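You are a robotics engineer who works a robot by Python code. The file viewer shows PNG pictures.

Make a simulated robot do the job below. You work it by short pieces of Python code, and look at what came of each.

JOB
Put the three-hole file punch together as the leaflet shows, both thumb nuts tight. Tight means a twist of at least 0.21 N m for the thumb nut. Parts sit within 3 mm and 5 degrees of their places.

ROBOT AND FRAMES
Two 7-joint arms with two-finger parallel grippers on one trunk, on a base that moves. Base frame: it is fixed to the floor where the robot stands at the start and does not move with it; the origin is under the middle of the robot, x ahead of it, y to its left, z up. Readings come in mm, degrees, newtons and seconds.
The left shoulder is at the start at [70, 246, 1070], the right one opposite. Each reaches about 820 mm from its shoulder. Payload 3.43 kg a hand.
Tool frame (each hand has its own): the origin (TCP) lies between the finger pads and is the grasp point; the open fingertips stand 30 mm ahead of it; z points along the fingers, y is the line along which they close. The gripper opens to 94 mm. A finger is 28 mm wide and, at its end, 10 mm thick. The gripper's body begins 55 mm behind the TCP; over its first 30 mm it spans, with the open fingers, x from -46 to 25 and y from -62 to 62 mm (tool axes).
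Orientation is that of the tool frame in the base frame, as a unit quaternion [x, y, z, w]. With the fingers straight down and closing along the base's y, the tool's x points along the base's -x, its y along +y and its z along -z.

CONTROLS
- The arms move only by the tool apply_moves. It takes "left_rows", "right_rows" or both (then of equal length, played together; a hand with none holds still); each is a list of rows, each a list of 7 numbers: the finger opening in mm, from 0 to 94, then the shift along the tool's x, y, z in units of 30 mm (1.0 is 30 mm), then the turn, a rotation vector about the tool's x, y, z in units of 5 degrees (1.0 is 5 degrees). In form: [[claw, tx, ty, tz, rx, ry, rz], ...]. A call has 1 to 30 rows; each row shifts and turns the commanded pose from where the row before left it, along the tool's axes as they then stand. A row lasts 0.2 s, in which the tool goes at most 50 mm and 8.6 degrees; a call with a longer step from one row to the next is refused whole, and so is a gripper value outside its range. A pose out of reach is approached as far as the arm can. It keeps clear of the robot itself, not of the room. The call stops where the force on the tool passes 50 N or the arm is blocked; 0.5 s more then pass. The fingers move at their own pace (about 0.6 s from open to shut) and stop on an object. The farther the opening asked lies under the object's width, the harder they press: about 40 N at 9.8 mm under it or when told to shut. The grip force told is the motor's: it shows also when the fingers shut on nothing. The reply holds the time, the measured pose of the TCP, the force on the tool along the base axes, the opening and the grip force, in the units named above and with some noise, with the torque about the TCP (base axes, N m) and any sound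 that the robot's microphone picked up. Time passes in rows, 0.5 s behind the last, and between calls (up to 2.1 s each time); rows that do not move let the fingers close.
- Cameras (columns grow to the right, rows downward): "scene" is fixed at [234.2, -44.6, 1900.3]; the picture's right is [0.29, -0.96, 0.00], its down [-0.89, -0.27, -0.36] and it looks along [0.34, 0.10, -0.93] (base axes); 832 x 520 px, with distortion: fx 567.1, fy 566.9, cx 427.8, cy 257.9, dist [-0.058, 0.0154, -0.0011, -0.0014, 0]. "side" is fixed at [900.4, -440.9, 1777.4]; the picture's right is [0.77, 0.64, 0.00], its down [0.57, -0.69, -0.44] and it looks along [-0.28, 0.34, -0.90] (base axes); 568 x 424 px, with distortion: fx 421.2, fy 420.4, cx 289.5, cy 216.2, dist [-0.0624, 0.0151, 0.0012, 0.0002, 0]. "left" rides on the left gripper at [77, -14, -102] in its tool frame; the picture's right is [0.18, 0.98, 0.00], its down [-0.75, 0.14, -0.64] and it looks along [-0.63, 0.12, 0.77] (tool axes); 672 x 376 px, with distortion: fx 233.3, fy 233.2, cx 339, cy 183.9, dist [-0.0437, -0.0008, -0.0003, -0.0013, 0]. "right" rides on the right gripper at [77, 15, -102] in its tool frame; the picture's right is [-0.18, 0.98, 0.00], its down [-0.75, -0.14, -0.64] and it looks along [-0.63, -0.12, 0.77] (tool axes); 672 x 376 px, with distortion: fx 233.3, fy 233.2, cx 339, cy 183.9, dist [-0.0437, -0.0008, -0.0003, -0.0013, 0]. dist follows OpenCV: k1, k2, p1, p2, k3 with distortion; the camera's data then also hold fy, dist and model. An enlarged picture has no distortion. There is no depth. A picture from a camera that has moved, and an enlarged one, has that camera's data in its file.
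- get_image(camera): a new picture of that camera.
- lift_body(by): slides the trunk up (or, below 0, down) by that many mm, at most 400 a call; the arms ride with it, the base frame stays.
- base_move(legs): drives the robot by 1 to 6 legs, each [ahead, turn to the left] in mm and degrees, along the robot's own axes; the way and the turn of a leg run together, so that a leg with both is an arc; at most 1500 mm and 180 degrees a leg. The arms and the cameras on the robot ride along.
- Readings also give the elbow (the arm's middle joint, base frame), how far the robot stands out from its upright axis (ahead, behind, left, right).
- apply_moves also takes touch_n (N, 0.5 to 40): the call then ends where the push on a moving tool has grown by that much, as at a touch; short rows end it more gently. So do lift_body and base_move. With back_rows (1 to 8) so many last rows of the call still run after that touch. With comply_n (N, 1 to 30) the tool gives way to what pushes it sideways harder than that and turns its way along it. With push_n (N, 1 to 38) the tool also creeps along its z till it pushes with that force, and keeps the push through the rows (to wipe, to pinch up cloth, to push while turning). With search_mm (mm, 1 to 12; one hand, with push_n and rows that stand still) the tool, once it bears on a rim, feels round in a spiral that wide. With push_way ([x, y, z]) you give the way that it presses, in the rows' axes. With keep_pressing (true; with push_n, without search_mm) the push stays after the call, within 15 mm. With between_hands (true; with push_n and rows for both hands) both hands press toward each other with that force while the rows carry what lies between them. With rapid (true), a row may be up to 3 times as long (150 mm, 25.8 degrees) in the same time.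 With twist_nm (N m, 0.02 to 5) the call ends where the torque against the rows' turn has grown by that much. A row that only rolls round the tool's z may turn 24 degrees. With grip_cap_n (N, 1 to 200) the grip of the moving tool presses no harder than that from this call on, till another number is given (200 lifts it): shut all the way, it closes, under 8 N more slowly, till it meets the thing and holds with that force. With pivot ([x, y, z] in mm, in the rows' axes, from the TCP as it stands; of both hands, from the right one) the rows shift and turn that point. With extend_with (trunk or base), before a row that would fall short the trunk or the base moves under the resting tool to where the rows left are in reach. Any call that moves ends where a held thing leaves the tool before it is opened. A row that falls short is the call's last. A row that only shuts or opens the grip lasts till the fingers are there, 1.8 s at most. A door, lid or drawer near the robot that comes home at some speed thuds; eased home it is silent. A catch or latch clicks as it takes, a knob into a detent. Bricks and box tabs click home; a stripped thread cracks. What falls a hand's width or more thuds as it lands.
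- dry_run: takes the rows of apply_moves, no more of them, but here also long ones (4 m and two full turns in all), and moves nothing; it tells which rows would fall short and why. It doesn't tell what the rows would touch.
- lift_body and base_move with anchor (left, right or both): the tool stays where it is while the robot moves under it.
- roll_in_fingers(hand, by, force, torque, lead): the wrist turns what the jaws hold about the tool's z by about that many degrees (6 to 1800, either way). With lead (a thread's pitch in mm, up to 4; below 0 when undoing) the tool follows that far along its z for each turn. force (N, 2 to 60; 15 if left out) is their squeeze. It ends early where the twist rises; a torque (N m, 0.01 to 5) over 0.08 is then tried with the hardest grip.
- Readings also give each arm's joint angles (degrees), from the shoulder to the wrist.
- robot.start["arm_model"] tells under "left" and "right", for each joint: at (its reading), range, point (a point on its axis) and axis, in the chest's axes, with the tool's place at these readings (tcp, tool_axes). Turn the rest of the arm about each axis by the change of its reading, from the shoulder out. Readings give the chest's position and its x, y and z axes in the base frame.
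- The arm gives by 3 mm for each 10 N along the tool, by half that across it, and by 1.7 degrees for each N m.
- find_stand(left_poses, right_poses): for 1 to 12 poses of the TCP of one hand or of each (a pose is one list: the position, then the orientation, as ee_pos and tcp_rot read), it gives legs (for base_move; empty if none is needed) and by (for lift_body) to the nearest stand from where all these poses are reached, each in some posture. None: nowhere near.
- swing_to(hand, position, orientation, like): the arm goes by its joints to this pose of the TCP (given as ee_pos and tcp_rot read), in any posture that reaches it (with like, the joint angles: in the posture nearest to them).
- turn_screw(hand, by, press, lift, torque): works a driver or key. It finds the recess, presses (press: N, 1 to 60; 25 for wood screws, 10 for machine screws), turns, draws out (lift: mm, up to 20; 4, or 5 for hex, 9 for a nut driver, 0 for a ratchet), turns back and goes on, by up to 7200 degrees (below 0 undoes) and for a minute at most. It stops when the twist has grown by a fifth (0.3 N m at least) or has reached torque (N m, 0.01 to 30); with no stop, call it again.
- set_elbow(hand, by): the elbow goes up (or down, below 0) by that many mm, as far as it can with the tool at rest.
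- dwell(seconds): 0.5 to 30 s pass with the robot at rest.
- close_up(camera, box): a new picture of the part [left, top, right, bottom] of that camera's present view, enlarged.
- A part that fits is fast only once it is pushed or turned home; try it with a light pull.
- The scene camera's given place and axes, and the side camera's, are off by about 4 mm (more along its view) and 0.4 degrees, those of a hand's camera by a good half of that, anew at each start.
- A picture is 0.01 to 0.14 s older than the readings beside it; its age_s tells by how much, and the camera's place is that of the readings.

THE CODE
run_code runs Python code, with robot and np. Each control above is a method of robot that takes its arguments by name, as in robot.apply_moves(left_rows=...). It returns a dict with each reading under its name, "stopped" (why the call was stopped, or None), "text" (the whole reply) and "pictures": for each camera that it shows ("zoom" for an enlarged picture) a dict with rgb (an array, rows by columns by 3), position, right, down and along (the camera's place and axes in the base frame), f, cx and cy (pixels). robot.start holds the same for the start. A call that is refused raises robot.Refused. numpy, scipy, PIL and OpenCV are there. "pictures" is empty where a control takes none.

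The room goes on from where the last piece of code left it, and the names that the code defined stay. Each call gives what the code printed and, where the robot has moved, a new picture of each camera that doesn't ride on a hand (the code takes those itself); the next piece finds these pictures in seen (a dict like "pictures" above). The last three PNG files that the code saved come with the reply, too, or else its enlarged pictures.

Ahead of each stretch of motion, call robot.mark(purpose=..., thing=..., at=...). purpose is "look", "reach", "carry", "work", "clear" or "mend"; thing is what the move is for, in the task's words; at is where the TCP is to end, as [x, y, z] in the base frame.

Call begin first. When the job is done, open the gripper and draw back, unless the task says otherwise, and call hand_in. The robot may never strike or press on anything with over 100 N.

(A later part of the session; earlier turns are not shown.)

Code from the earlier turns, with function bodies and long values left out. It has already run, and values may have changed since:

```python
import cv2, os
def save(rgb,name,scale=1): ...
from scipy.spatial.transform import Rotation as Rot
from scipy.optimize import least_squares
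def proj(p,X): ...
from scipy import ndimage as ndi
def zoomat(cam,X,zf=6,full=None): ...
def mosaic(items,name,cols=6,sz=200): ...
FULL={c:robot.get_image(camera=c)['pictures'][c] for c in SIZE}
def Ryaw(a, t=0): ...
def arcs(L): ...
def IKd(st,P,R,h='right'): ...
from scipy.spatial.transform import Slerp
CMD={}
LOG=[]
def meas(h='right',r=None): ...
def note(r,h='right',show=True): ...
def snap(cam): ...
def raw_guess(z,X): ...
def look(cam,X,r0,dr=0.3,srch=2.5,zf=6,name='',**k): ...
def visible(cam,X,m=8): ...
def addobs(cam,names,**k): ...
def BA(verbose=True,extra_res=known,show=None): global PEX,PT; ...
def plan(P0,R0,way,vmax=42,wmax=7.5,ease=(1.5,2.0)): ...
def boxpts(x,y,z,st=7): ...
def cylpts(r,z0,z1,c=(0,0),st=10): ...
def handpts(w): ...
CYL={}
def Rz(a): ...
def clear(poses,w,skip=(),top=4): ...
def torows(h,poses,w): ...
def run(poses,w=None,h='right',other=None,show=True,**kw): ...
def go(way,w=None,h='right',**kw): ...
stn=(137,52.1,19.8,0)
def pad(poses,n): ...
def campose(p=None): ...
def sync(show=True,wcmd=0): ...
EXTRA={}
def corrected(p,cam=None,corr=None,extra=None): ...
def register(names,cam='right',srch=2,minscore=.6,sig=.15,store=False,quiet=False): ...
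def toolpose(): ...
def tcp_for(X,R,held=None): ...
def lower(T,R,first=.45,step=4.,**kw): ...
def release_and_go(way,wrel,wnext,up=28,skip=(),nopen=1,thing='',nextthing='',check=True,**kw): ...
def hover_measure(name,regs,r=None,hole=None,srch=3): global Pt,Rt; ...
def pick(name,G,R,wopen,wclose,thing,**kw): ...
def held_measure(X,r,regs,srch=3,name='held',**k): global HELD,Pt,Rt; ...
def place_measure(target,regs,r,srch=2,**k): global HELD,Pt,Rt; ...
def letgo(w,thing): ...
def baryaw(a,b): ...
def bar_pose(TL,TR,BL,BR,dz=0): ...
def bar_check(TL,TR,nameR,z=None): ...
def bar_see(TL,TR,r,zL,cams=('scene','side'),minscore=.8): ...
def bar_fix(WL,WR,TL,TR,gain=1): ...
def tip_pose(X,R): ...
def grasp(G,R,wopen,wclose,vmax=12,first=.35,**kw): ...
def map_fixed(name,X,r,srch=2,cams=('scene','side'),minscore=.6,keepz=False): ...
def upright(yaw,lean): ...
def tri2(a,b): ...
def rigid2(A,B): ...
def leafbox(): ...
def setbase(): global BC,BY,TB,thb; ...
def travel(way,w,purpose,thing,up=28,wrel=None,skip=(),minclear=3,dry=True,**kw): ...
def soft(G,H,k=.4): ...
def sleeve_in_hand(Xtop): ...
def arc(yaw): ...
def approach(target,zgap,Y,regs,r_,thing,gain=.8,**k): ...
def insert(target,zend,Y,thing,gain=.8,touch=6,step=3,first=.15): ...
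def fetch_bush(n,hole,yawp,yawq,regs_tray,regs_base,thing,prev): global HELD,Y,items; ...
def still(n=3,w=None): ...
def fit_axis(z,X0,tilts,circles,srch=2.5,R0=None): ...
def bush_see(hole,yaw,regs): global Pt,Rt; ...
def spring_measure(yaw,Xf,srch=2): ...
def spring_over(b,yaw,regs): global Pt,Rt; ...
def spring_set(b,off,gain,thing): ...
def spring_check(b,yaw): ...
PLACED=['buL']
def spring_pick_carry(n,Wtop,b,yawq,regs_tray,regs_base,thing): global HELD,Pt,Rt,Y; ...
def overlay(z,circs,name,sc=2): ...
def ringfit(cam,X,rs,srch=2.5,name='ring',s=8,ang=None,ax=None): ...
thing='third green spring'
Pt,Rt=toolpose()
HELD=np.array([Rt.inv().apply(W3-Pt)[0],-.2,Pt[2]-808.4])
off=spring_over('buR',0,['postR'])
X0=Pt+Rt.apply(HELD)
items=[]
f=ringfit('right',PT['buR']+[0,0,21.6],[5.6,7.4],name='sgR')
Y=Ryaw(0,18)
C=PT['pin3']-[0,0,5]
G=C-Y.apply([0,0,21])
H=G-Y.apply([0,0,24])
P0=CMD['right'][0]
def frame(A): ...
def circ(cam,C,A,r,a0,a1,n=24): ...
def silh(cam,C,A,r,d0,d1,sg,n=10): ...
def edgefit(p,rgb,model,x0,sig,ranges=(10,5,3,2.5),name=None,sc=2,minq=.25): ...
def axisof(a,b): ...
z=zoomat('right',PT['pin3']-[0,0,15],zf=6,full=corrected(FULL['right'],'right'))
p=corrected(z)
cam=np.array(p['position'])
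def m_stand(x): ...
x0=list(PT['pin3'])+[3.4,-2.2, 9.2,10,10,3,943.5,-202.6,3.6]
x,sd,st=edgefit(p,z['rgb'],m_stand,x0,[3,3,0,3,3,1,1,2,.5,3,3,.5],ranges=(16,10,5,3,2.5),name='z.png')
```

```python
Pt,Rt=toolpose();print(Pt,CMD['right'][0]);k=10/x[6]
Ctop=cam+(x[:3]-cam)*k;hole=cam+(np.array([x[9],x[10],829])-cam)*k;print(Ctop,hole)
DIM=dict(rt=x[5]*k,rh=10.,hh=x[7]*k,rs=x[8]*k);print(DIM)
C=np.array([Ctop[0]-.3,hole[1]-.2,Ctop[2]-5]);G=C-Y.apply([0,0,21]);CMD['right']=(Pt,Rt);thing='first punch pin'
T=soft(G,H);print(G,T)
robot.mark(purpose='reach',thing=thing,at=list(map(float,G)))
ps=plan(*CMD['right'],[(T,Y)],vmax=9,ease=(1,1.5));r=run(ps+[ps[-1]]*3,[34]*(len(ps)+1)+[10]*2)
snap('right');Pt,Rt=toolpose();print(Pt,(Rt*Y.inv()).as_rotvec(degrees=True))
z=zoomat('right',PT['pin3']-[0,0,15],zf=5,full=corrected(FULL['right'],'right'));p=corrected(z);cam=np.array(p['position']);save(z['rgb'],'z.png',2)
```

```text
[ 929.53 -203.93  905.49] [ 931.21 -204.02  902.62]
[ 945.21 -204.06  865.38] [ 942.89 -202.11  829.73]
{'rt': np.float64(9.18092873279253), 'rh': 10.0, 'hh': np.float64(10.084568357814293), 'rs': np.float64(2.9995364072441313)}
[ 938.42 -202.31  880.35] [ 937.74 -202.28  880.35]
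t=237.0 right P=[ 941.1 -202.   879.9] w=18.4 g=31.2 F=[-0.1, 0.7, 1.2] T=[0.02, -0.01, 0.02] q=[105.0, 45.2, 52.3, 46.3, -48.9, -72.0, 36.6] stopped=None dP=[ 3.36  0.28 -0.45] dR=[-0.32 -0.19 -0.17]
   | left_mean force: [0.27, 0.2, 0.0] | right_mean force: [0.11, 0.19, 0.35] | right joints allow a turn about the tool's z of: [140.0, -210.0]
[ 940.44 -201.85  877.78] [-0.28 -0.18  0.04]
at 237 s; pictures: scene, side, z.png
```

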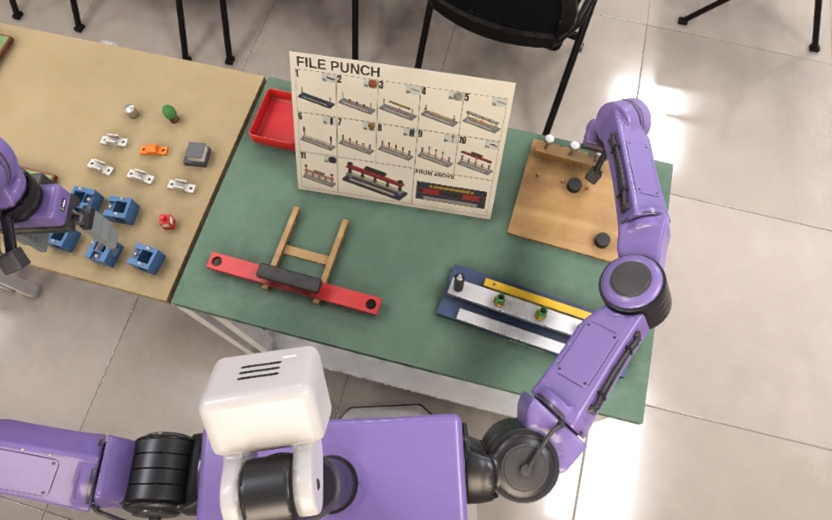

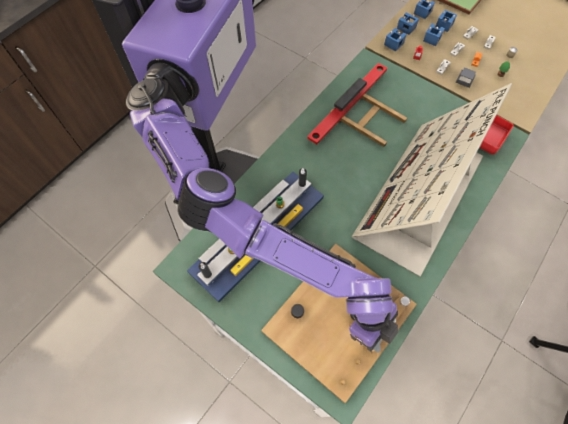

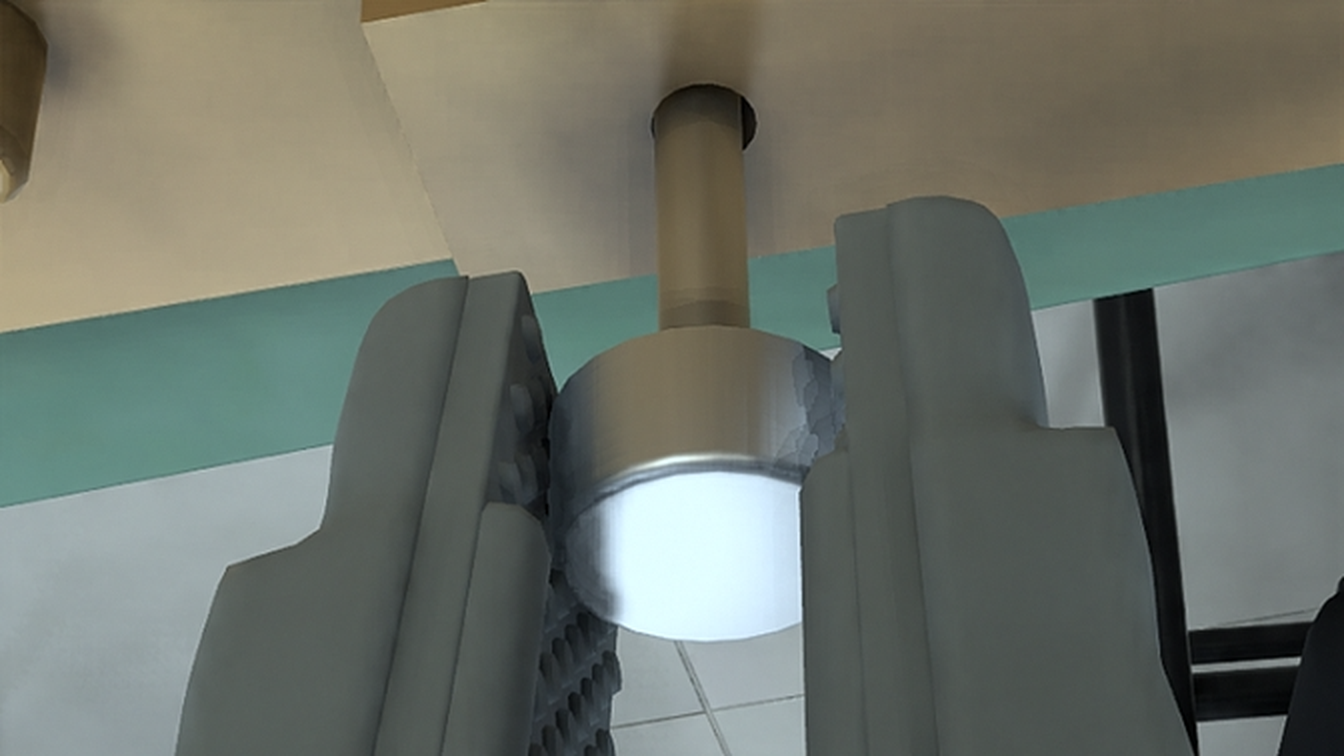

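```python
def m_grip(x):
    C=x[:3];A=axisof(x[3],x[4]);hx,hy,hz=x[5:8];D=DIM
    return [circ(cam,C,A,D['rt'],-45,38,24),circ(cam,C,A,D['rt'],150,212,20),circ(cam,C-D['hh']*A,A,10,-62,50,30),silh(cam,C,A,3,21,33,1),silh(cam,C,A,3,21,33,-1),circ(cam,np.array([hx,hy,hz]),[0,0,1],3.59,-85,110,30)]
x0=[945,-202,863.5,3.3,0,943,-202,828]
xg,sd,st=edgefit(p,z['rgb'],m_grip,x0,[3,3,3,3,3,3,3,3],ranges=(30,16,10,5,3,2.5),name='z.png');print(xg,sd,st)
print('in tool',Rt.inv().apply(xg[:3]-Pt))
```

```text
[ 945.99 -202.27  864.03    3.51   -1.53  942.81 -200.8   829.36] [0.12 0.03 0.1  0.09 0.07 0.67 0.11 0.79] [(0, 21, -0.03, 0.15), (1, 20, -0.0, 0.16), (2, 26, 0.02, 0.2), (3, 10, -0.14, 0.3), (4, 10, 0.06, 0.18), (5, 30, 0.01, 0.12)]
in tool [-0.98 -0.35 14.8 ]
at 237 s; pictures: z.png
```

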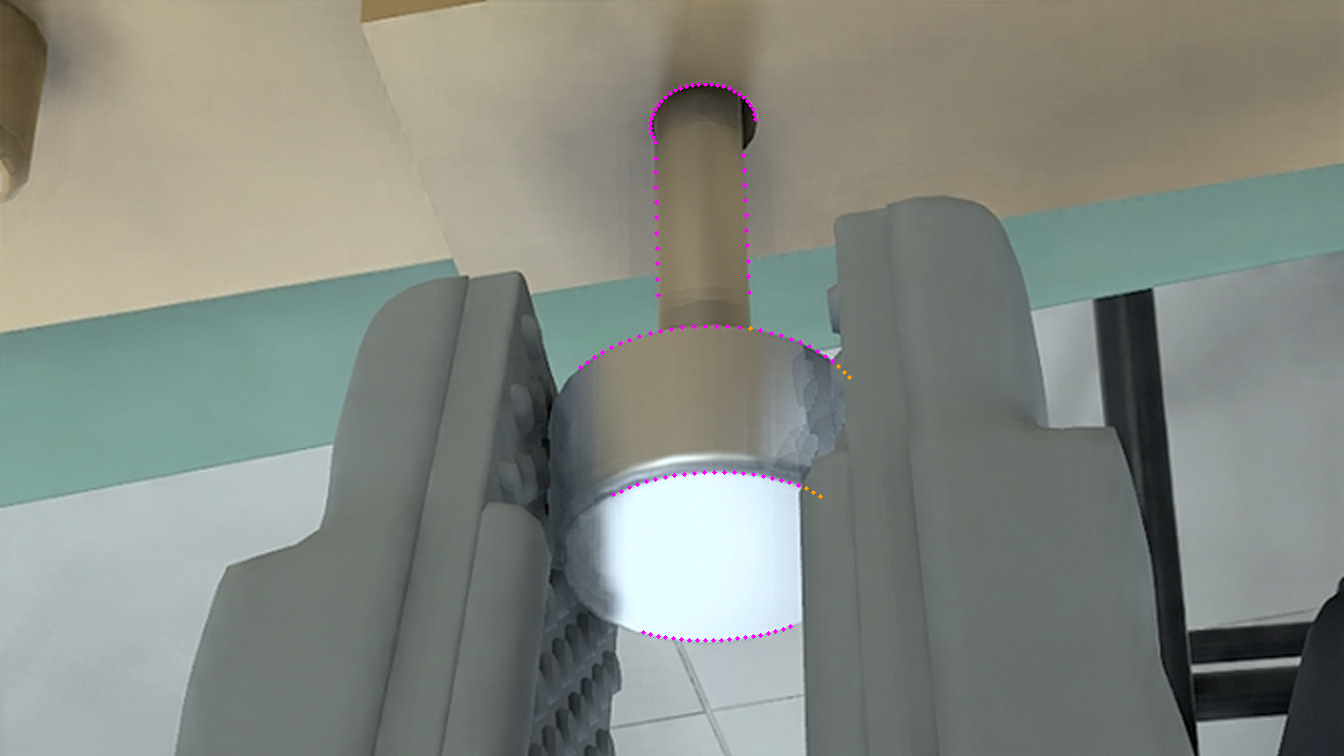

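```python
L=56.5;A=axisof(xg[3],xg[4]);AX=Rt.inv().apply(A);TOP=Rt.inv().apply(xg[:3]-Pt);HELD=TOP-L*AX;print(AX,TOP,HELD)
CMD['right']=(Pt,Rt);del CYL['pin3']
def pin_carry(b,yaw,thing,gap=8):
    global Y
    P0,R0=CMD['right'];A=R0.apply(AX);Y=upright(yaw,21.5);Hh=tcp_for(PT[b]+[0,0,22.2+gap],Y)
    up=[(P0+d*A,R0) for d in(2.5,7,13,20,28)]
    rest=plan(*up[-1],[(P0+52*A+[-6,0,0],R0,18),((P0+Hh)/2*[1,1,0]+[0,0,Hh[2]+22],Slerp([0,1],Rot.concatenate([R0,Y]))(.5),90),(Hh+[12,0,16],Y,12),(Hh,Y)],ease=(1.2,3.5),wmax=8.2)
    ps=up+rest;c=clear(ps,19);tips=np.array([p+R.apply(HELD) for p,R in ps]);print(len(ps),c,'tip z',np.round(tips[:,2]),'wrist',round(IKd(stn,Hh,Y)))
    for n,(c0,r0) in CYL.items():
        d=np.hypot(*(tips-c0).T[:2])-r0-3;bad=(d<8)&(tips[:,2]<c0[2]+5)
        assert not bad.any(),n
    assert c[0][1]>5 and len(ps)<=30
    t=robot.dry_run(right_rows=torows('right',ps,7))['text'];assert t.startswith('every row'),t
    robot.mark(purpose='carry',thing=thing,at=list(map(float,Hh)));r=run(ps,7);assert not r['stopped']
pin_carry('buR',106,thing)
snap('right');snap('scene');Pt,Rt=toolpose();save(FULL['right']['rgb'],'r.png',2)
z=zoomat('right',Pt+Rt.apply(TOP*.4+HELD*.6),zf=4,full=corrected(FULL['right'],'right'));save(z['rgb'],'z.png',2)
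zs=zoomat('scene',Pt+Rt.apply(HELD),zf=10,full=corrected(FULL['scene'],'scene'));save(zs['rgb'],'zs.png',1.5)
```

```text
[-0.37 -0.03 -0.93] [-0.98 -0.35 14.8 ] [19.89  1.43 67.28]
22 [('pin2', 18.2, 0), ('block', 18.3, 0), ('board', 40.3, 0), ('peg4', 40.6, 0)] tip z [810. 815. 821. 828. 836. 852. 866. 873. 880. 886. 892. 897. 900. 902. 904. 904. 903. 902. 901. 900. 889. 884.] wrist 340
t=242.0 right P=[ 562.2 -252.   955.9] w=18.5 g=32.0 F=[0.4, 0.2, -0.9] T=[-0.03, 0.01, -0.01] q=[130.7, 119.9, 72.5, 125.7, -19.6, -139.5, -16.7] stopped=None dP=[-0.65  0.1   1.57] dR=[-0.14  0.12 -0.01]
   | right joints allow a turn about the tool's z of: [260.0, -170.0]
at 242 s; pictures: scene, side, r.png, z.png, zs.png
```

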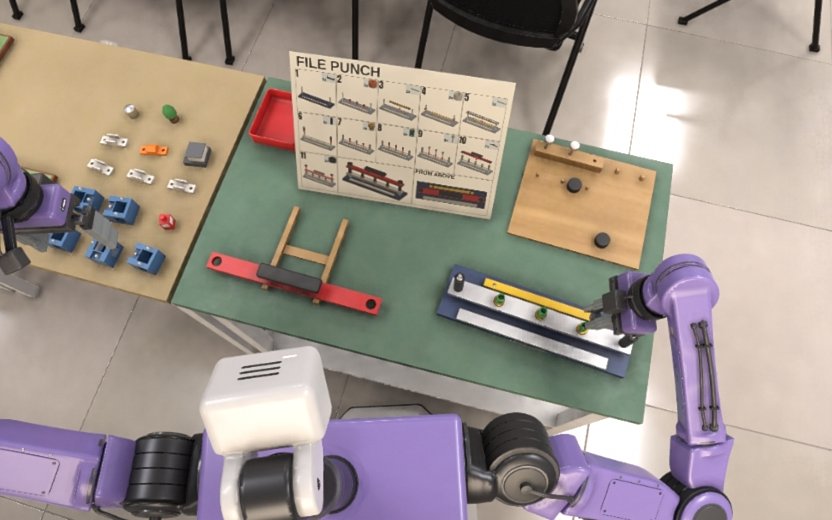

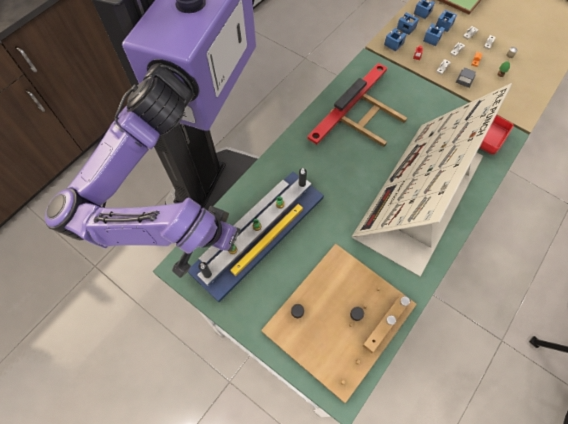

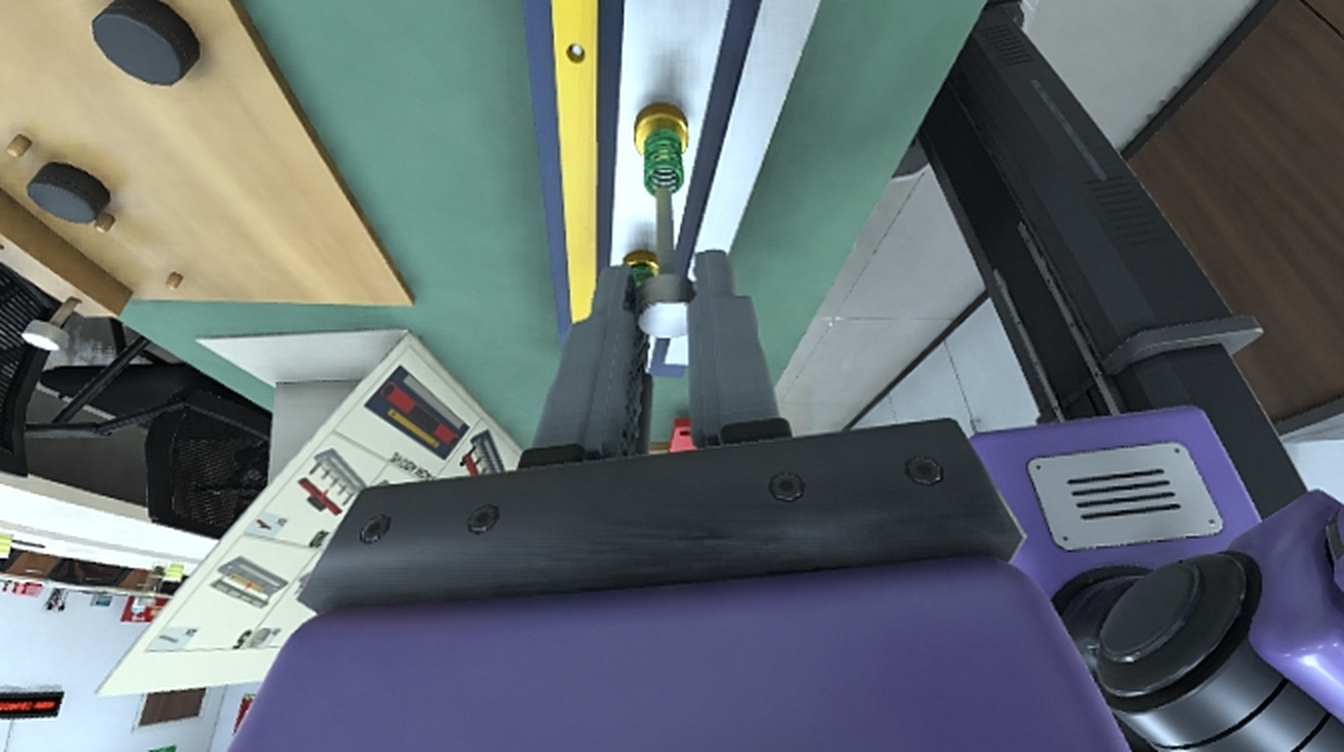

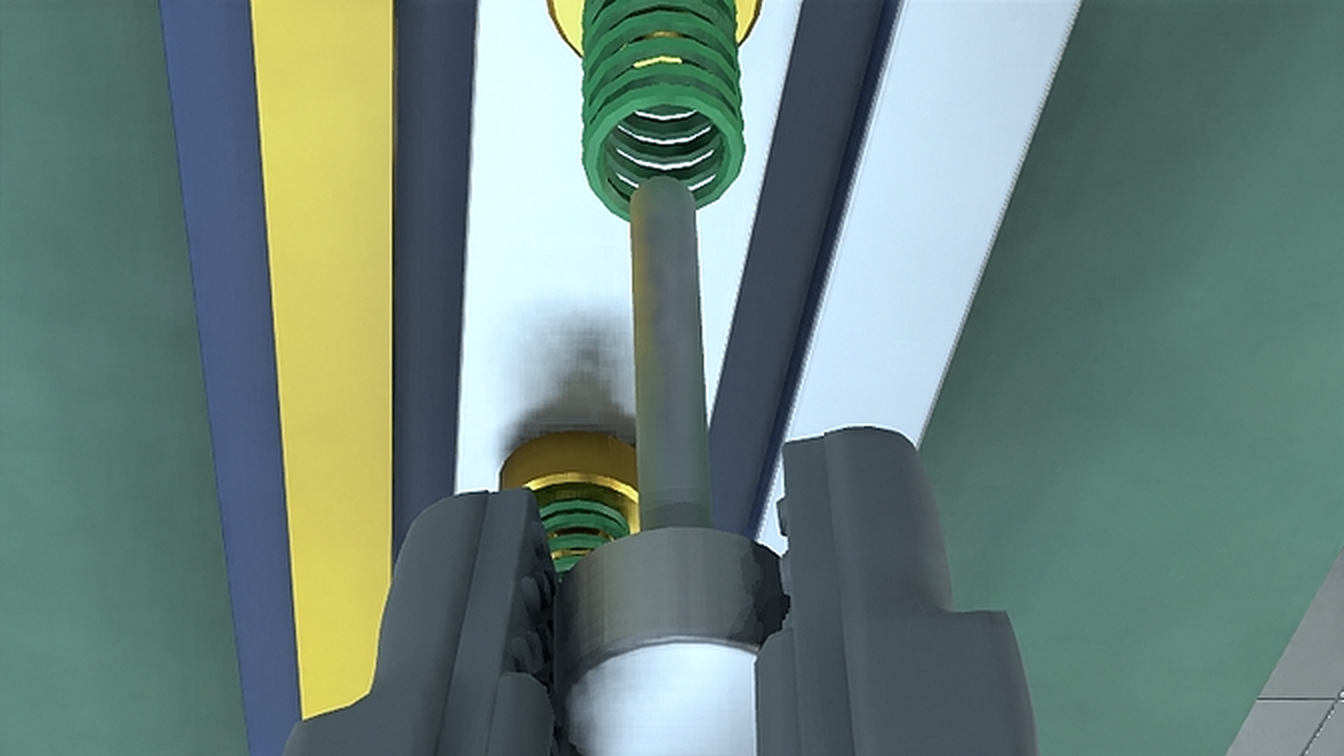

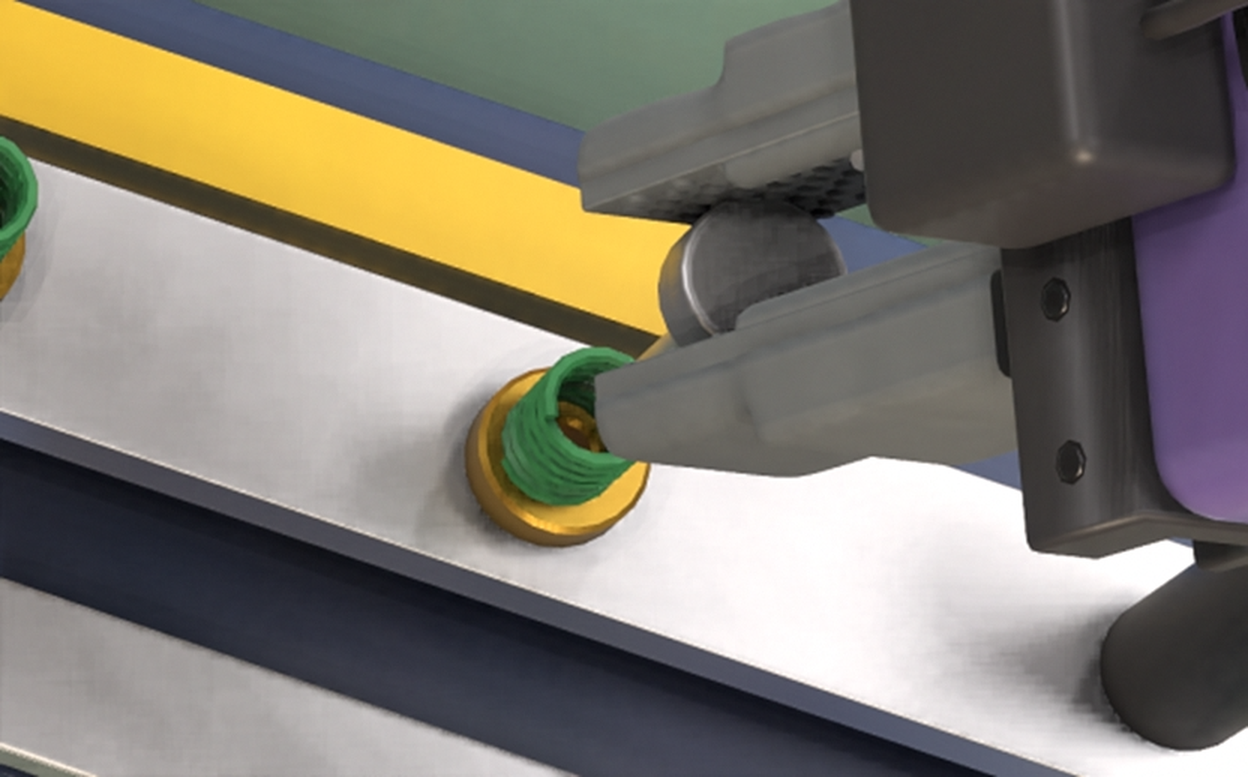

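```python
print(sorted(set(round(l['right_grip_force']) for l in LOG if 'right_grip_force' in l)))
full=corrected(FULL['right'],'right');z=zoomat('right',Pt+Rt.apply(TOP*.62+HELD*.38),zf=4,full=full);p=corrected(z);cam=np.array(p['position'])
def m_held(x):
    C=x[:3];A=axisof(x[3],x[4]);Lx=x[5];D=DIM
    return [circ(cam,C,A,D['rt'],-33,45,24),circ(cam,C,A,D['rt'],150,210,20),circ(cam,C-D['hh']*A,A,10,-48,58,30),silh(cam,C,A,3,22,50,1,16),silh(cam,C,A,3,22,50,-1,16),circ(cam,C-Lx*A,A,x[6],-45,45,10)]
C0=Pt+Rt.apply(TOP);x0=list(C0)+[0,0,56.5,2.4]
xh,sd,st=edgefit(p,z['rgb'],m_held,x0,[1,1,1,2,2,3,0],ranges=(8,5,3,2.5),name='z.png');print(xh,sd,st)
print('top in tool',Rt.inv().apply(xh[:3]-Pt),TOP,'axis',Rt.inv().apply(axisof(xh[3],xh[4])),AX,Rt.apply(AX)*57.3)
z2=zoomat('right',PT['buR']+[0,0,18],zf=6,full=full);save(z2['rgb'],'z2.png',2)
```

```text
[0, 17, 18, 19, 20, 21, 22, 23, 24, 25, 26, 27, 28, 31, 32, 39, 40]
[ 561.79 -244.99  943.07   -0.19   -0.71   58.45    2.4 ] [0.03 0.16 0.12 0.05 0.12 0.21 0.  ] [(0, 24, 0.01, 0.14), (1, 20, 0.02, 0.34), (2, 30, 0.13, 0.57), (3, 16, -0.05, 0.14), (4, 16, 0.13, 0.23), (5, 8, 0.09, 1.16)]
top in tool [-0.55 -0.36 14.5 ] [-0.98 -0.35 14.8 ] axis [-0.36 -0.02 -0.93] [-0.37 -0.03 -0.93] [ 0.15 -0.11 57.3 ]
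at 242 s; pictures: z.png, z2.png
```

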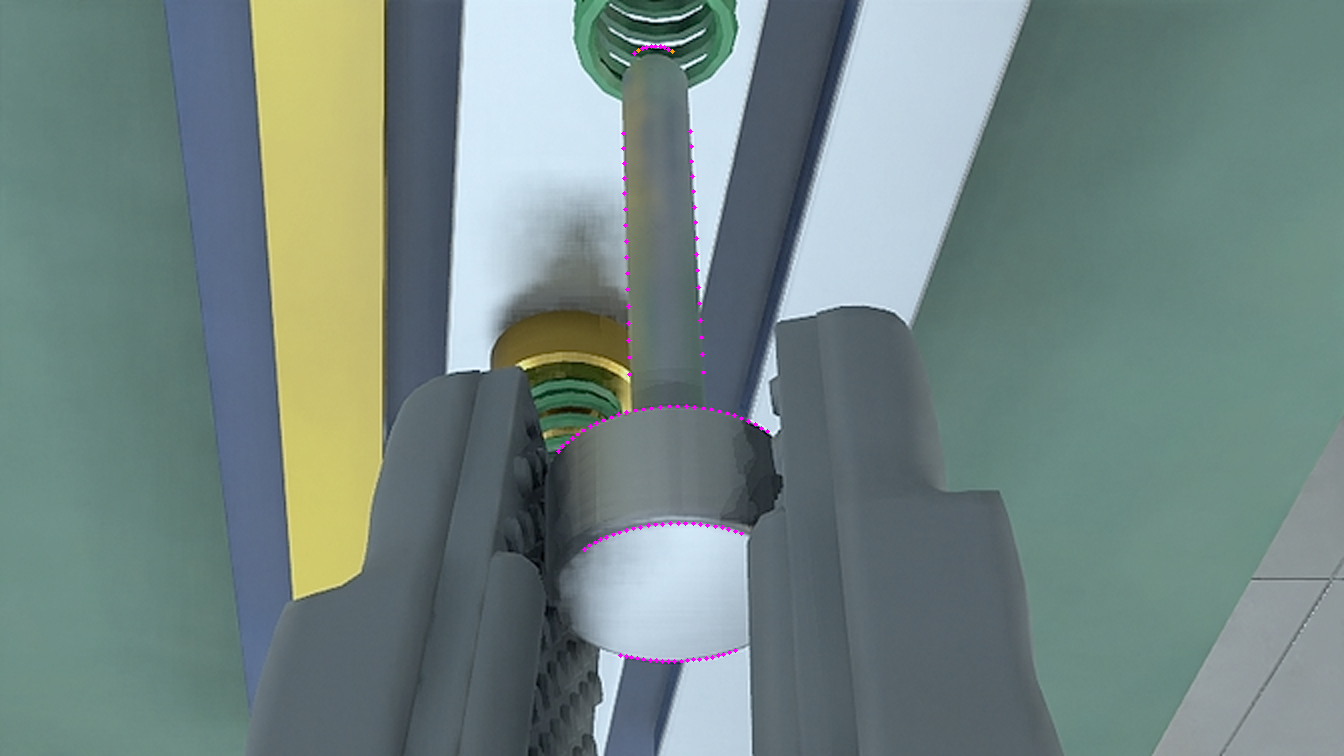

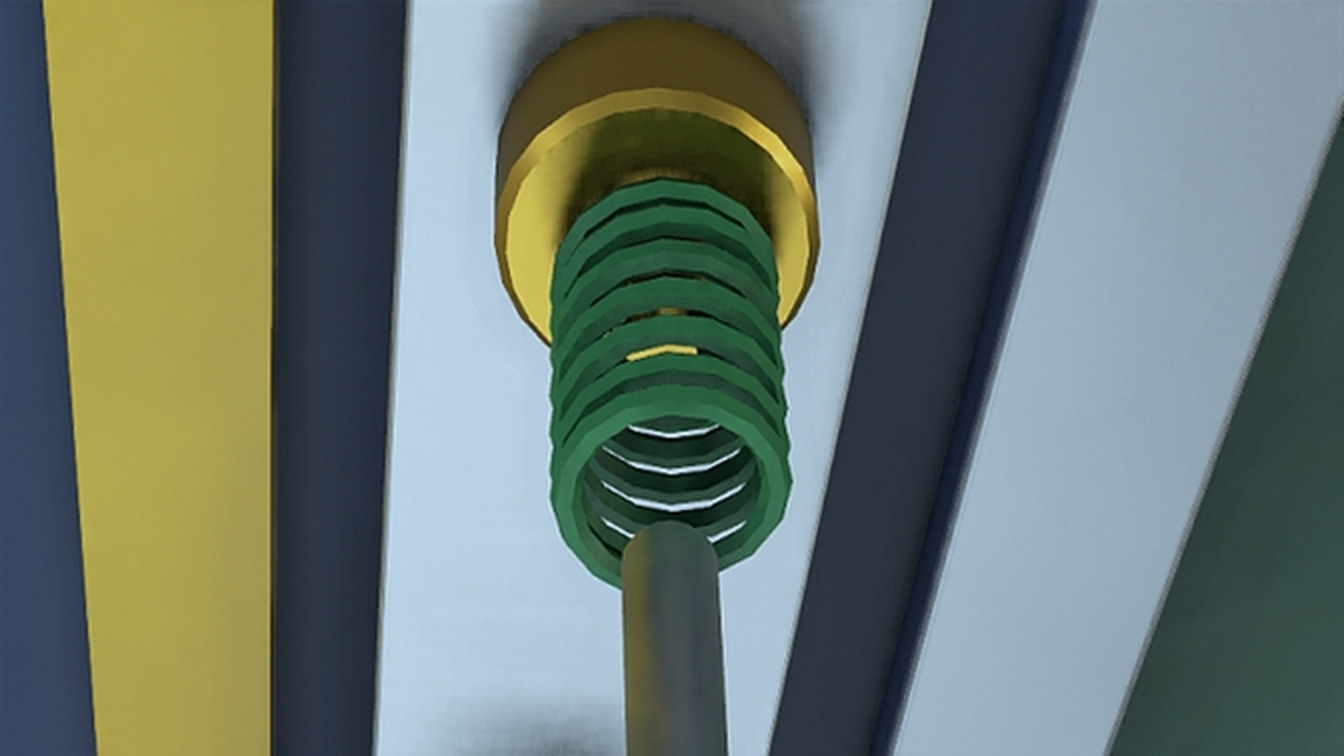

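```python
def multifit(views,x0,sig,ranges=(8,5,3,2.5),names=None,sc=2,minq=.25,crop=None):
    GR=[]
    for p,rgb,mod in views:
        f=np.sqrt(np.asarray(rgb,np.float32)+4);GR.append((ndi.gaussian_filter(f,(.9,.9,0),order=(0,1,0)),ndi.gaussian_filter(f,(.9,.9,0),order=(1,0,0))))
    x=np.array(x0,float);x0=x.copy();sig=np.array(sig,float);free=sig>0
    def pts(mod,x):
        m=mod(x);return np.vstack([a for a,b in m]),np.vstack([b for a,b in m]),np.concatenate([[i]*len(a) for i,(a,b) in enumerate(m)])
    for R in ranges:
        obs=[]
        for (p,rgb,mod),(gx,gy) in zip(views,GR):
            X,T,g=pts(mod,x);uv=proj(p,X);t=proj(p,X+.05*T)-uv;t/=np.linalg.norm(t,axis=1)[:,None];n=t[:,::-1]*[1,-1]
            s=np.arange(-R,R+.01,.125);U=(uv[:,None,:]+s[None,:,None]*n[:,None,:]).astype(np.float32)
            a=cv2.remap(gx,U[...,0],U[...,1],cv2.INTER_CUBIC);b=cv2.remap(gy,U[...,0],U[...,1],cv2.INTER_CUBIC)
            Q=np.linalg.norm(a*n[:,0,None,None]+b*n[:,1,None,None],axis=2)-.5*np.linalg.norm(a*t[:,0,None,None]+b*t[:,1,None,None],axis=2)
            k=(Q*np.exp(-.5*(s/(R*1.2))**2)).argmax(1);q=Q[np.arange(len(k)),k];obs.append((uv+s[k][:,None]*n,n,(q>minq)&(k>0)&(k<len(s)-1),g))
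        def res(y):
            xx=x.copy();xx[free]=y;return np.concatenate([((proj(p,pts(mod,xx)[0])-E)*n).sum(1)[ok]/.5 for (p,_,mod),(E,n,ok,g) in zip(views,obs)]+[(xx-x0)[free]/sig[free]])
        S=least_squares(res,x[free],loss='soft_l1',f_scale=1.);x[free]=S.x
    sd=np.zeros(len(x));sd[free]=np.sqrt(np.diag(np.linalg.inv(S.jac.T@S.jac)));st=[];ims=[]
    for (p,rgb,mod),(E,n,ok,g) in zip(views,obs):
        uv=proj(p,pts(mod,x)[0]);e=((uv-E)*n).sum(1)
        st.append([(int(i),int((ok&(g==i)).sum()),round(float(e[ok&(g==i)].mean()),2),round(float(e[ok&(g==i)].std()),2)) for i in np.unique(g) if (ok&(g==i)).any()])
        im=cv2.resize(np.asarray(rgb).astype(np.uint8),None,fx=sc,fy=sc,interpolation=cv2.INTER_CUBIC);im=np.clip((im/255.)**.75*255,0,255).astype(np.uint8);q=(uv+.5)*sc-.5
        for (a,b),o in zip(q,ok): cv2.circle(im,(int(round(a)),int(round(b))),1,(255,0,255) if o else (255,160,0),-1)
        lo=np.maximum(q.min(0)-40,0).astype(int);hi=(q.max(0)+40).astype(int);im=im[lo[1]:hi[1],lo[0]:hi[0]];ims.append(cv2.resize(im,None,fx=700/im.shape[0],fy=700/im.shape[0],interpolation=cv2.INTER_CUBIC))
    if names: save(np.hstack([i[:699] for i in ims]),names)
    return x,sd,st
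UP=[0,0,1.]
zh=z;ph=corrected(zh);zb=z2;pb=corrected(zb);zs=zoomat('scene',PT['buR']+[0,0,45],zf=12,full=corrected(FULL['scene'],'scene'));psn=corrected(zs);cs=np.array(psn['position'])
# x: top(3) tilt(2) L rtip | bush xy | hand-camera shift(3) | flange r, chamfer
def mh(x):
    C=x[:3]-x[9:12];A=axisof(x[3],x[4]);D=DIM
    return [circ(cam,C,A,D['rt'],-33,45,24),circ(cam,C,A,D['rt'],150,205,20),circ(cam,C-D['hh']*A,A,10,-48,58,30),silh(cam,C,A,3,22,50,1,16),silh(cam,C,A,3,22,50,-1,16)]
def mb(x):
    C=x[:3]-x[9:12];A=axisof(x[3],x[4]);B=np.array([x[7],x[8],0])-x[9:12];r=x[12];c=x[13]
    return [circ(cam,B+[0,0,846.35],UP,r,-80,80,36),circ(cam,B+[0,0,855.35-c],UP,r,-80,80,30),circ(cam,B+[0,0,855.35],UP,r-c,-80,80,30),circ(cam,C-x[5]*A,A,x[6],-50,50,12),silh(cam,C,A,3,46,55,1,8),silh(cam,C,A,3,46,55,-1,8)]
def ms(x):
    C=x[:3];A=axisof(x[3],x[4]);B=np.array([x[7],x[8],0]);r=x[12];c=x[13]
    return [circ(cs,B+[0,0,846.35],UP,r,-80,80,36),circ(cs,C-DIM['hh']*A,A,10,-80,5,16),circ(cs,C,A,9.2,160,200,10),silh(cs,C,A,3,32,46,-1,8)]
x0=list(xh[:3])+[-.19,-.5,57.2,2.4]+list(PT['buR'][:2])+[0,0,0,11,1]
xj,sd,st=multifit([(ph,zh['rgb'],mh),(pb,zb['rgb'],mb),(psn,zs['rgb'],ms)],x0,[2,2,2,1,1,2,.3,1,1,1,1,1,.2,.3],ranges=(7,4,3,2),names='m.png')
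print(xj,'\n',sd);[print(s) for s in st];print('tip-bush',xj[:3]-xj[5]*axisof(xj[3],xj[4])-[xj[7],xj[8],855.35])
```

```text
[ 561.76 -245.97  945.03   -0.25   -0.59   59.39    1.22  562.   -246.1    -0.01   -0.85    1.88   10.92    2.12] 
 [0.05 0.06 0.12 0.04 0.1  0.35 0.23 0.04 0.03 0.04 0.12 0.2  0.03 0.04]
[(0, 24, 0.08, 0.13), (1, 20, 0.01, 0.32), (2, 29, -0.02, 0.37), (3, 16, -0.06, 0.15), (4, 16, 0.11, 0.22)]
[(0, 13, -0.31, 1.09), (1, 12, 0.16, 0.81), (2, 10, 0.23, 0.92), (3, 10, 0.04, 0.43), (4, 8, -0.2, 0.08), (5, 8, 0.08, 0.12)]
[(0, 36, -0.0, 0.18), (1, 3, -0.06, 0.81), (2, 7, -0.31, 0.98), (3, 1, 0.72, 0.0)]
tip-bush [ 0.02  0.75 30.3 ]
at 242 s; pictures: m.png
```

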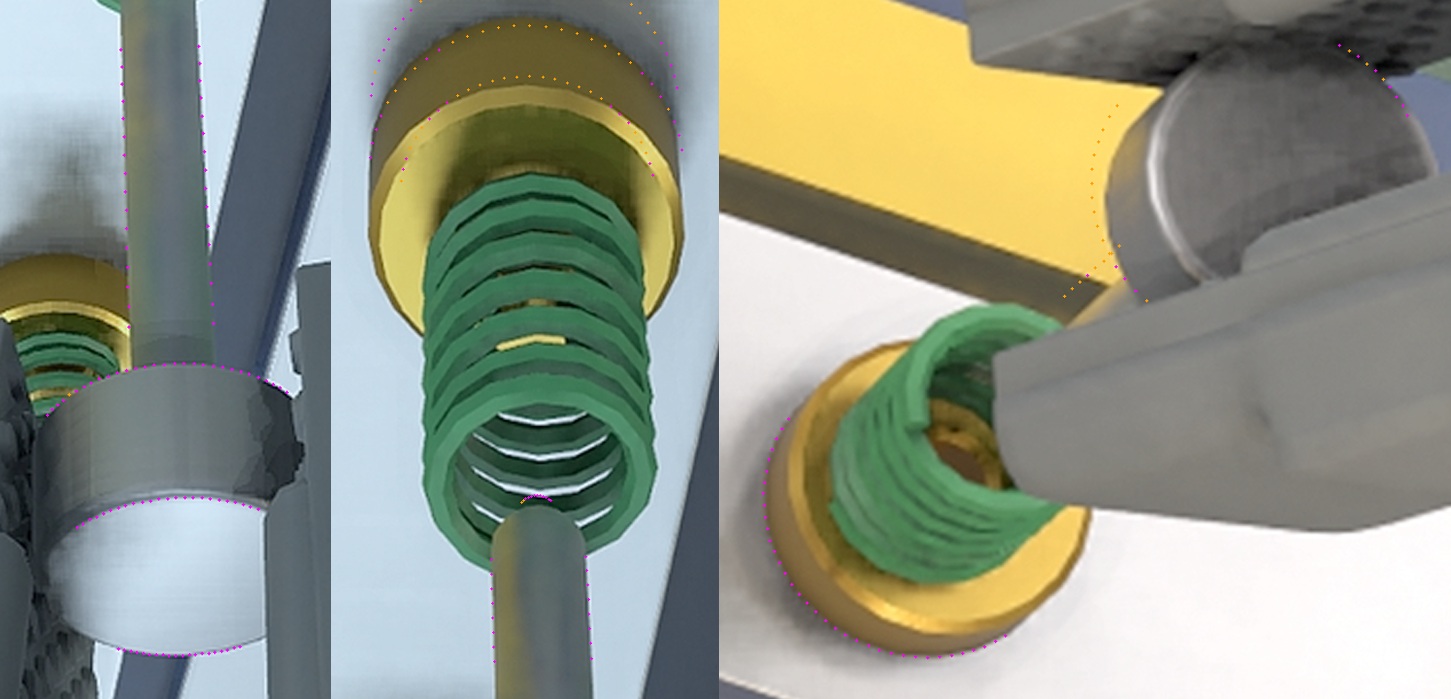

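```python
x0=list(xh[:3]+[0,-2,-1])+[-.19,-.5,56.5,2.4]+[562,-246.1]+[0,-2,-1,10.92,1]
def mb0(x): m=mb(x);return m[:3]+m[4:]
xj,sd,st=multifit([(ph,zh['rgb'],mh),(pb,zb['rgb'],mb0),(psn,zs['rgb'],ms)],x0,[2,2,2,1,1,0,0,1,1,2,2,2,.2,.3],ranges=(8,7,4,3,2),names='m.png')
print(xj,'\n',sd);[print(s) for s in st];print('tip-bush',xj[:3]-xj[5]*axisof(xj[3],xj[4])-[xj[7],xj[8],855.35])
zt=zoomat('right',xj[:3]-xj[9:12]-56*axisof(xj[3],xj[4]),zf=20,full=full);A=axisof(xj[3],xj[4]);C=xj[:3]-xj[9:12]
overlay(zt,[(C-56.5*A,2.4,A,(255,0,255)),(C-55.5*A,3,A,(255,255,0))],'z.png');
```

```text
[ 561.8  -247.59  942.36   -0.24   -0.39   56.5     2.4   561.99 -246.11    0.01   -2.47   -0.79   10.92    0.79] 
 [0.04 0.03 0.08 0.04 0.07 0.   0.   0.03 0.02 0.03 0.11 0.16 0.02 0.01]
[(0, 24, 0.19, 0.13), (1, 20, 0.17, 0.34), (2, 29, -0.06, 0.37), (3, 16, -0.05, 0.14), (4, 16, 0.16, 0.22)]
[(0, 30, -0.65, 0.87), (1, 30, 0.28, 0.33), (2, 28, 0.1, 0.21), (3, 8, -0.14, 0.12), (4, 7, 0.21, 0.09)]
[(0, 36, -0.04, 0.2), (1, 14, 0.12, 0.41), (2, 10, 0.0, 1.14), (3, 5, 0.39, 0.16)]
tip-bush [ 0.05 -1.1  30.52]
at 242 s; pictures: m.png, z.png
```

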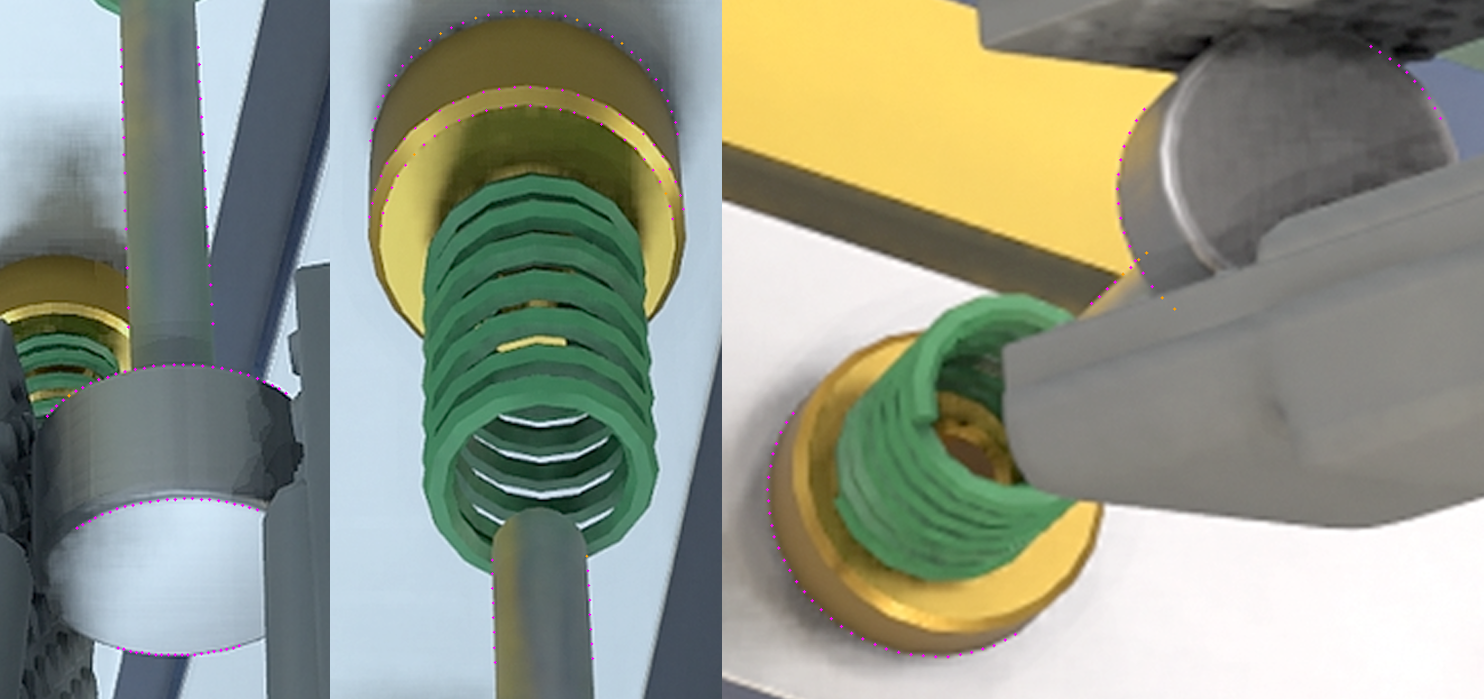

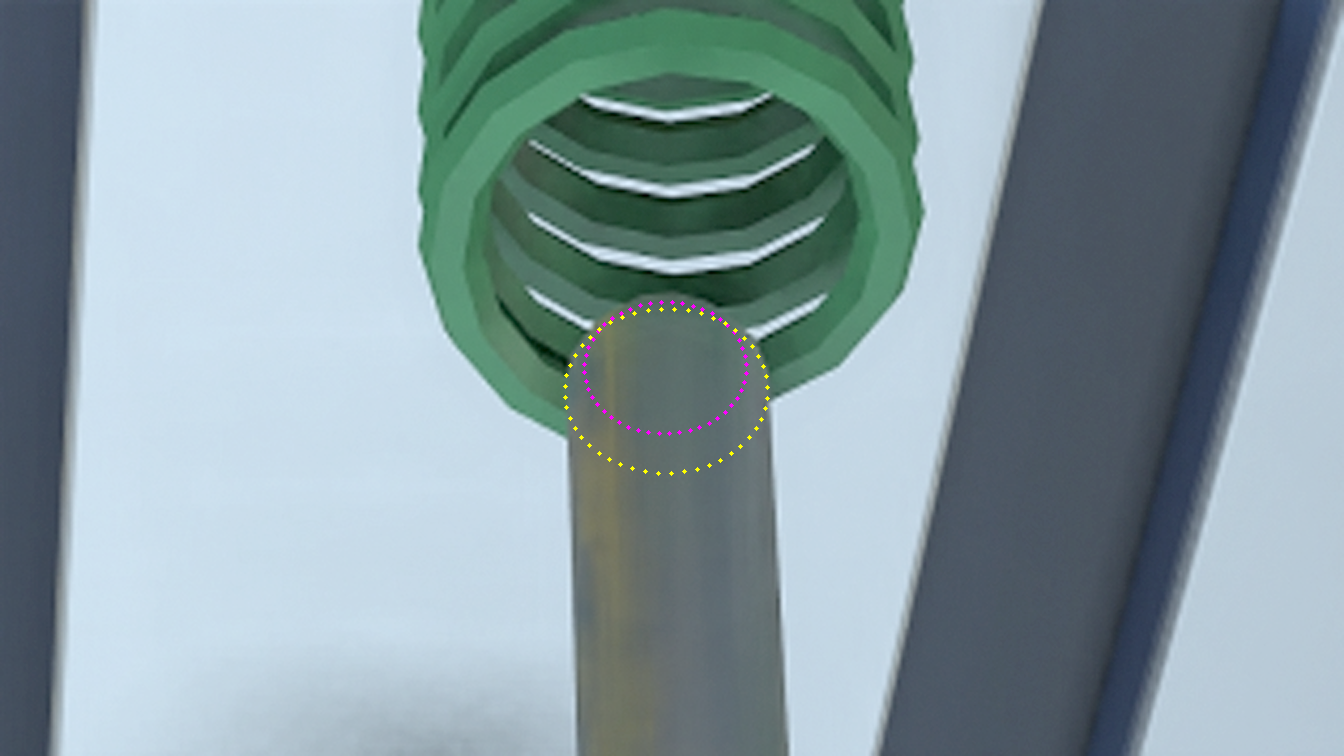

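```python
L=56.8;FR,FC=10.92,.79;BXY={'buR':np.array([561.9,-246.1]),'buM':PT['buM'][:2].copy(),'buL':PT['buL'][:2].copy()}
TOP=Rt.inv().apply(xj[:3]-xj[9:12]-Pt);AX=Rt.inv().apply(axisof(xj[3],xj[4]));HELD=TOP-L*AX;Pt=Pt+xj[9:12];CMD['right']=(Pt,Rt)
def grads(rgb):
    f=np.sqrt(np.asarray(rgb,np.float32)+4);return ndi.gaussian_filter(f,(1.3,1.3,0),order=(0,1,0)),ndi.gaussian_filter(f,(1.3,1.3,0),order=(1,0,0))
def shiftscore(p,rgb,m,S):
    "edge score of the curves m for each shift in S"
    gx,gy=grads(rgb);X=np.vstack([a for a,b in m]);T=np.vstack([b for a,b in m]);t=proj(p,X+.05*T)-proj(p,X);t/=np.linalg.norm(t,axis=1)[:,None];n=t[:,::-1]*[1,-1]
    U=proj(p,(X[None]+S[:,None]).reshape(-1,3)).reshape(len(S),-1,2).astype(np.float32)
    a=cv2.remap(gx,U[...,0],U[...,1],cv2.INTER_LINEAR);b=cv2.remap(gy,U[...,0],U[...,1],cv2.INTER_LINEAR)
    Q=np.linalg.norm(a*n[None,:,0,None]+b*n[None,:,1,None],axis=2)-.7*np.linalg.norm(a*t[None,:,0,None]+b*t[None,:,1,None],axis=2)
    return np.sqrt(np.maximum(Q,0)).mean(1)
def pin_see(b,shank=(22,50),scene_head=True,tsig=.6,bsig=.15,harc=(-70,0),scene_bush=None):
    global Pt,Rt,TOP,AX,HELD,xj
    snap('right');snap('scene');EXTRA.pop(tuple(np.round(FULL['right']['position'],1)),None);Pt,Rt=toolpose();full=corrected(FULL['right'],'right')
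    C0=Pt+Rt.apply(TOP);A0=Rt.apply(AX);B0=np.array([*BXY[b],0])
    zh=zoomat('right',C0-17*A0,zf=4,full=full);zb=zoomat('right',B0+[0,0,858],zf=6,full=full);zs=zoomat('scene',B0+[0,0,890],zf=12,full=corrected(FULL['scene'],'scene'))
    ph,pb,pn=corrected(zh),corrected(zb),corrected(zs);cam=np.array(ph['position']);cs=np.array(pn['position']);D=DIM
    # x: top in the raw hand picture(3), tilt(2), bush xy, shift of the hand(3)
    def mh(x):
        C=x[:3];A=axisof(x[3],x[4]);m=[circ(cam,C,A,D['rt'],-33,45,24),circ(cam,C,A,D['rt'],150,205,20),circ(cam,C-D['hh']*A,A,10,-48,58,30)]
        return m+([silh(cam,C,A,3,*shank,1,14),silh(cam,C,A,3,*shank,-1,14)] if shank else [])
    def mb(x):
        B=np.array([x[5],x[6],0])-x[7:10];return [circ(cam,B+[0,0,855.35-FC],UP,FR,-80,80,30),circ(cam,B+[0,0,855.35],UP,FR-FC,-80,80,30)]
    def ms(x):
        C=x[:3]+x[7:10];A=axisof(x[3],x[4]);B=np.array([x[5],x[6],0]);m=[]
        if scene_head: m+=[circ(cs,C-D['hh']*A,A,10,*harc,20)]
        if scene_bush: m+=[circ(cs,B+[0,0,846.6],UP,FR,*scene_bush,30)]
        return m
    x0=np.array([*C0,np.degrees(np.arctan2(A0[0],A0[2])),np.degrees(np.arctan2(A0[1],A0[2])),*BXY[b],0,0,0])
    g=np.arange(-3.5,3.51,.25);S=np.array(np.meshgrid(g,g,np.arange(-2.5,2.51,.5),indexing='ij')).reshape(3,-1).T
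    sc=2*shiftscore(pb,zb['rgb'],mb(x0),-S)-.01*(S**2).sum(1)
    if scene_head: sc=sc+shiftscore(pn,zs['rgb'],ms(x0)[:1],S)
    s0=S[sc.argmax()];x1=x0.copy();x1[7:]=s0
    V=[(ph,zh['rgb'],mh),(pb,zb['rgb'],mb)]+([(pn,zs['rgb'],ms)] if scene_head or scene_bush else [])
    xj,sd,st=multifit(V,x1,[.3,.3,.3,tsig,tsig,bsig,bsig,1.5,1.5,1.],ranges=(6,4,3,2),names='m.png')
    A=axisof(xj[3],xj[4]);top=Rt.inv().apply(xj[:3]-Pt);print('shift',s0,xj[7:],'sd',sd[7:],'tilt',xj[3:5],'was',x0[3:5],'top moved',top-TOP,'bush',xj[5:7]-BXY[b]);[print('  ',s) for s in st]
    TOP=top;AX=Rt.inv().apply(A);HELD=TOP-L*AX;Pt=Pt+xj[7:];print('tool-cmd',Pt-CMD['right'][0]);CMD['right']=(Pt,Rt);BXY[b]=xj[5:7].copy()
    off=Pt+Rt.apply(HELD)-[*BXY[b],855.35];print('tip-bush',off);return off
def pin_down(b,off,zend,gain,thing,first=.2,step=6,**kw):
    global Y
    a=Rt.apply(AX);w=np.cross(a,UP);Y=Rot.from_rotvec(w)*Rt
    tip=np.array([*BXY[b],855.35])+off*[1-gain,1-gain,0]+[0,0,zend];T=tcp_for(tip,Y)
    robot.mark(purpose='carry',thing=thing,at=list(map(float,T)));return lower(T,Y,first=first,step=step,**kw)
off=Pt+Rt.apply(HELD)-[*BXY['buR'],855.35];print(off)
r=pin_down('buR',off,3,.8,thing,first=.17,step=5,touch_n=3)
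off=pin_see('buR',shank=(21,29))
```

```text
[ 0.14 -1.1  30.22]
t=243.8 right P=[ 560.3 -251.6  928. ] w=18.5 g=31.6 F=[0.4, -0.1, -0.2] T=[-0.05, -0.02, 0.0] q=[132.7, 122.7, 67.0, 126.7, -26.1, -137.0, -20.3] stopped=None dP=[-2.59  0.38 -0.34] dR=[-0.1  -0.37 -0.11]
   | right joints allow a turn about the tool's z of: [260.0, -170.0]
shift [ 0.   -2.75 -1.  ] [-0.18 -3.04 -1.21] sd [0.1  0.16 0.26] tilt [-0.3  -0.09] was [-0.35  0.18] top moved [-0.08  0.01  0.13] bush [-0.04 -0.55]
   [(0, 24, 0.07, 0.14), (1, 20, -0.04, 0.31), (2, 25, -0.12, 0.2), (3, 14, -0.14, 0.24), (4, 14, 0.11, 0.1)]
   [(0, 30, 0.18, 0.37), (1, 30, -0.03, 0.21)]
   [(0, 17, -0.02, 0.4)]
tool-cmd [-0.25 -0.69 -0.26]
tip-bush [ 0.16 -0.2   2.62]
at 244 s; pictures: scene, side
```

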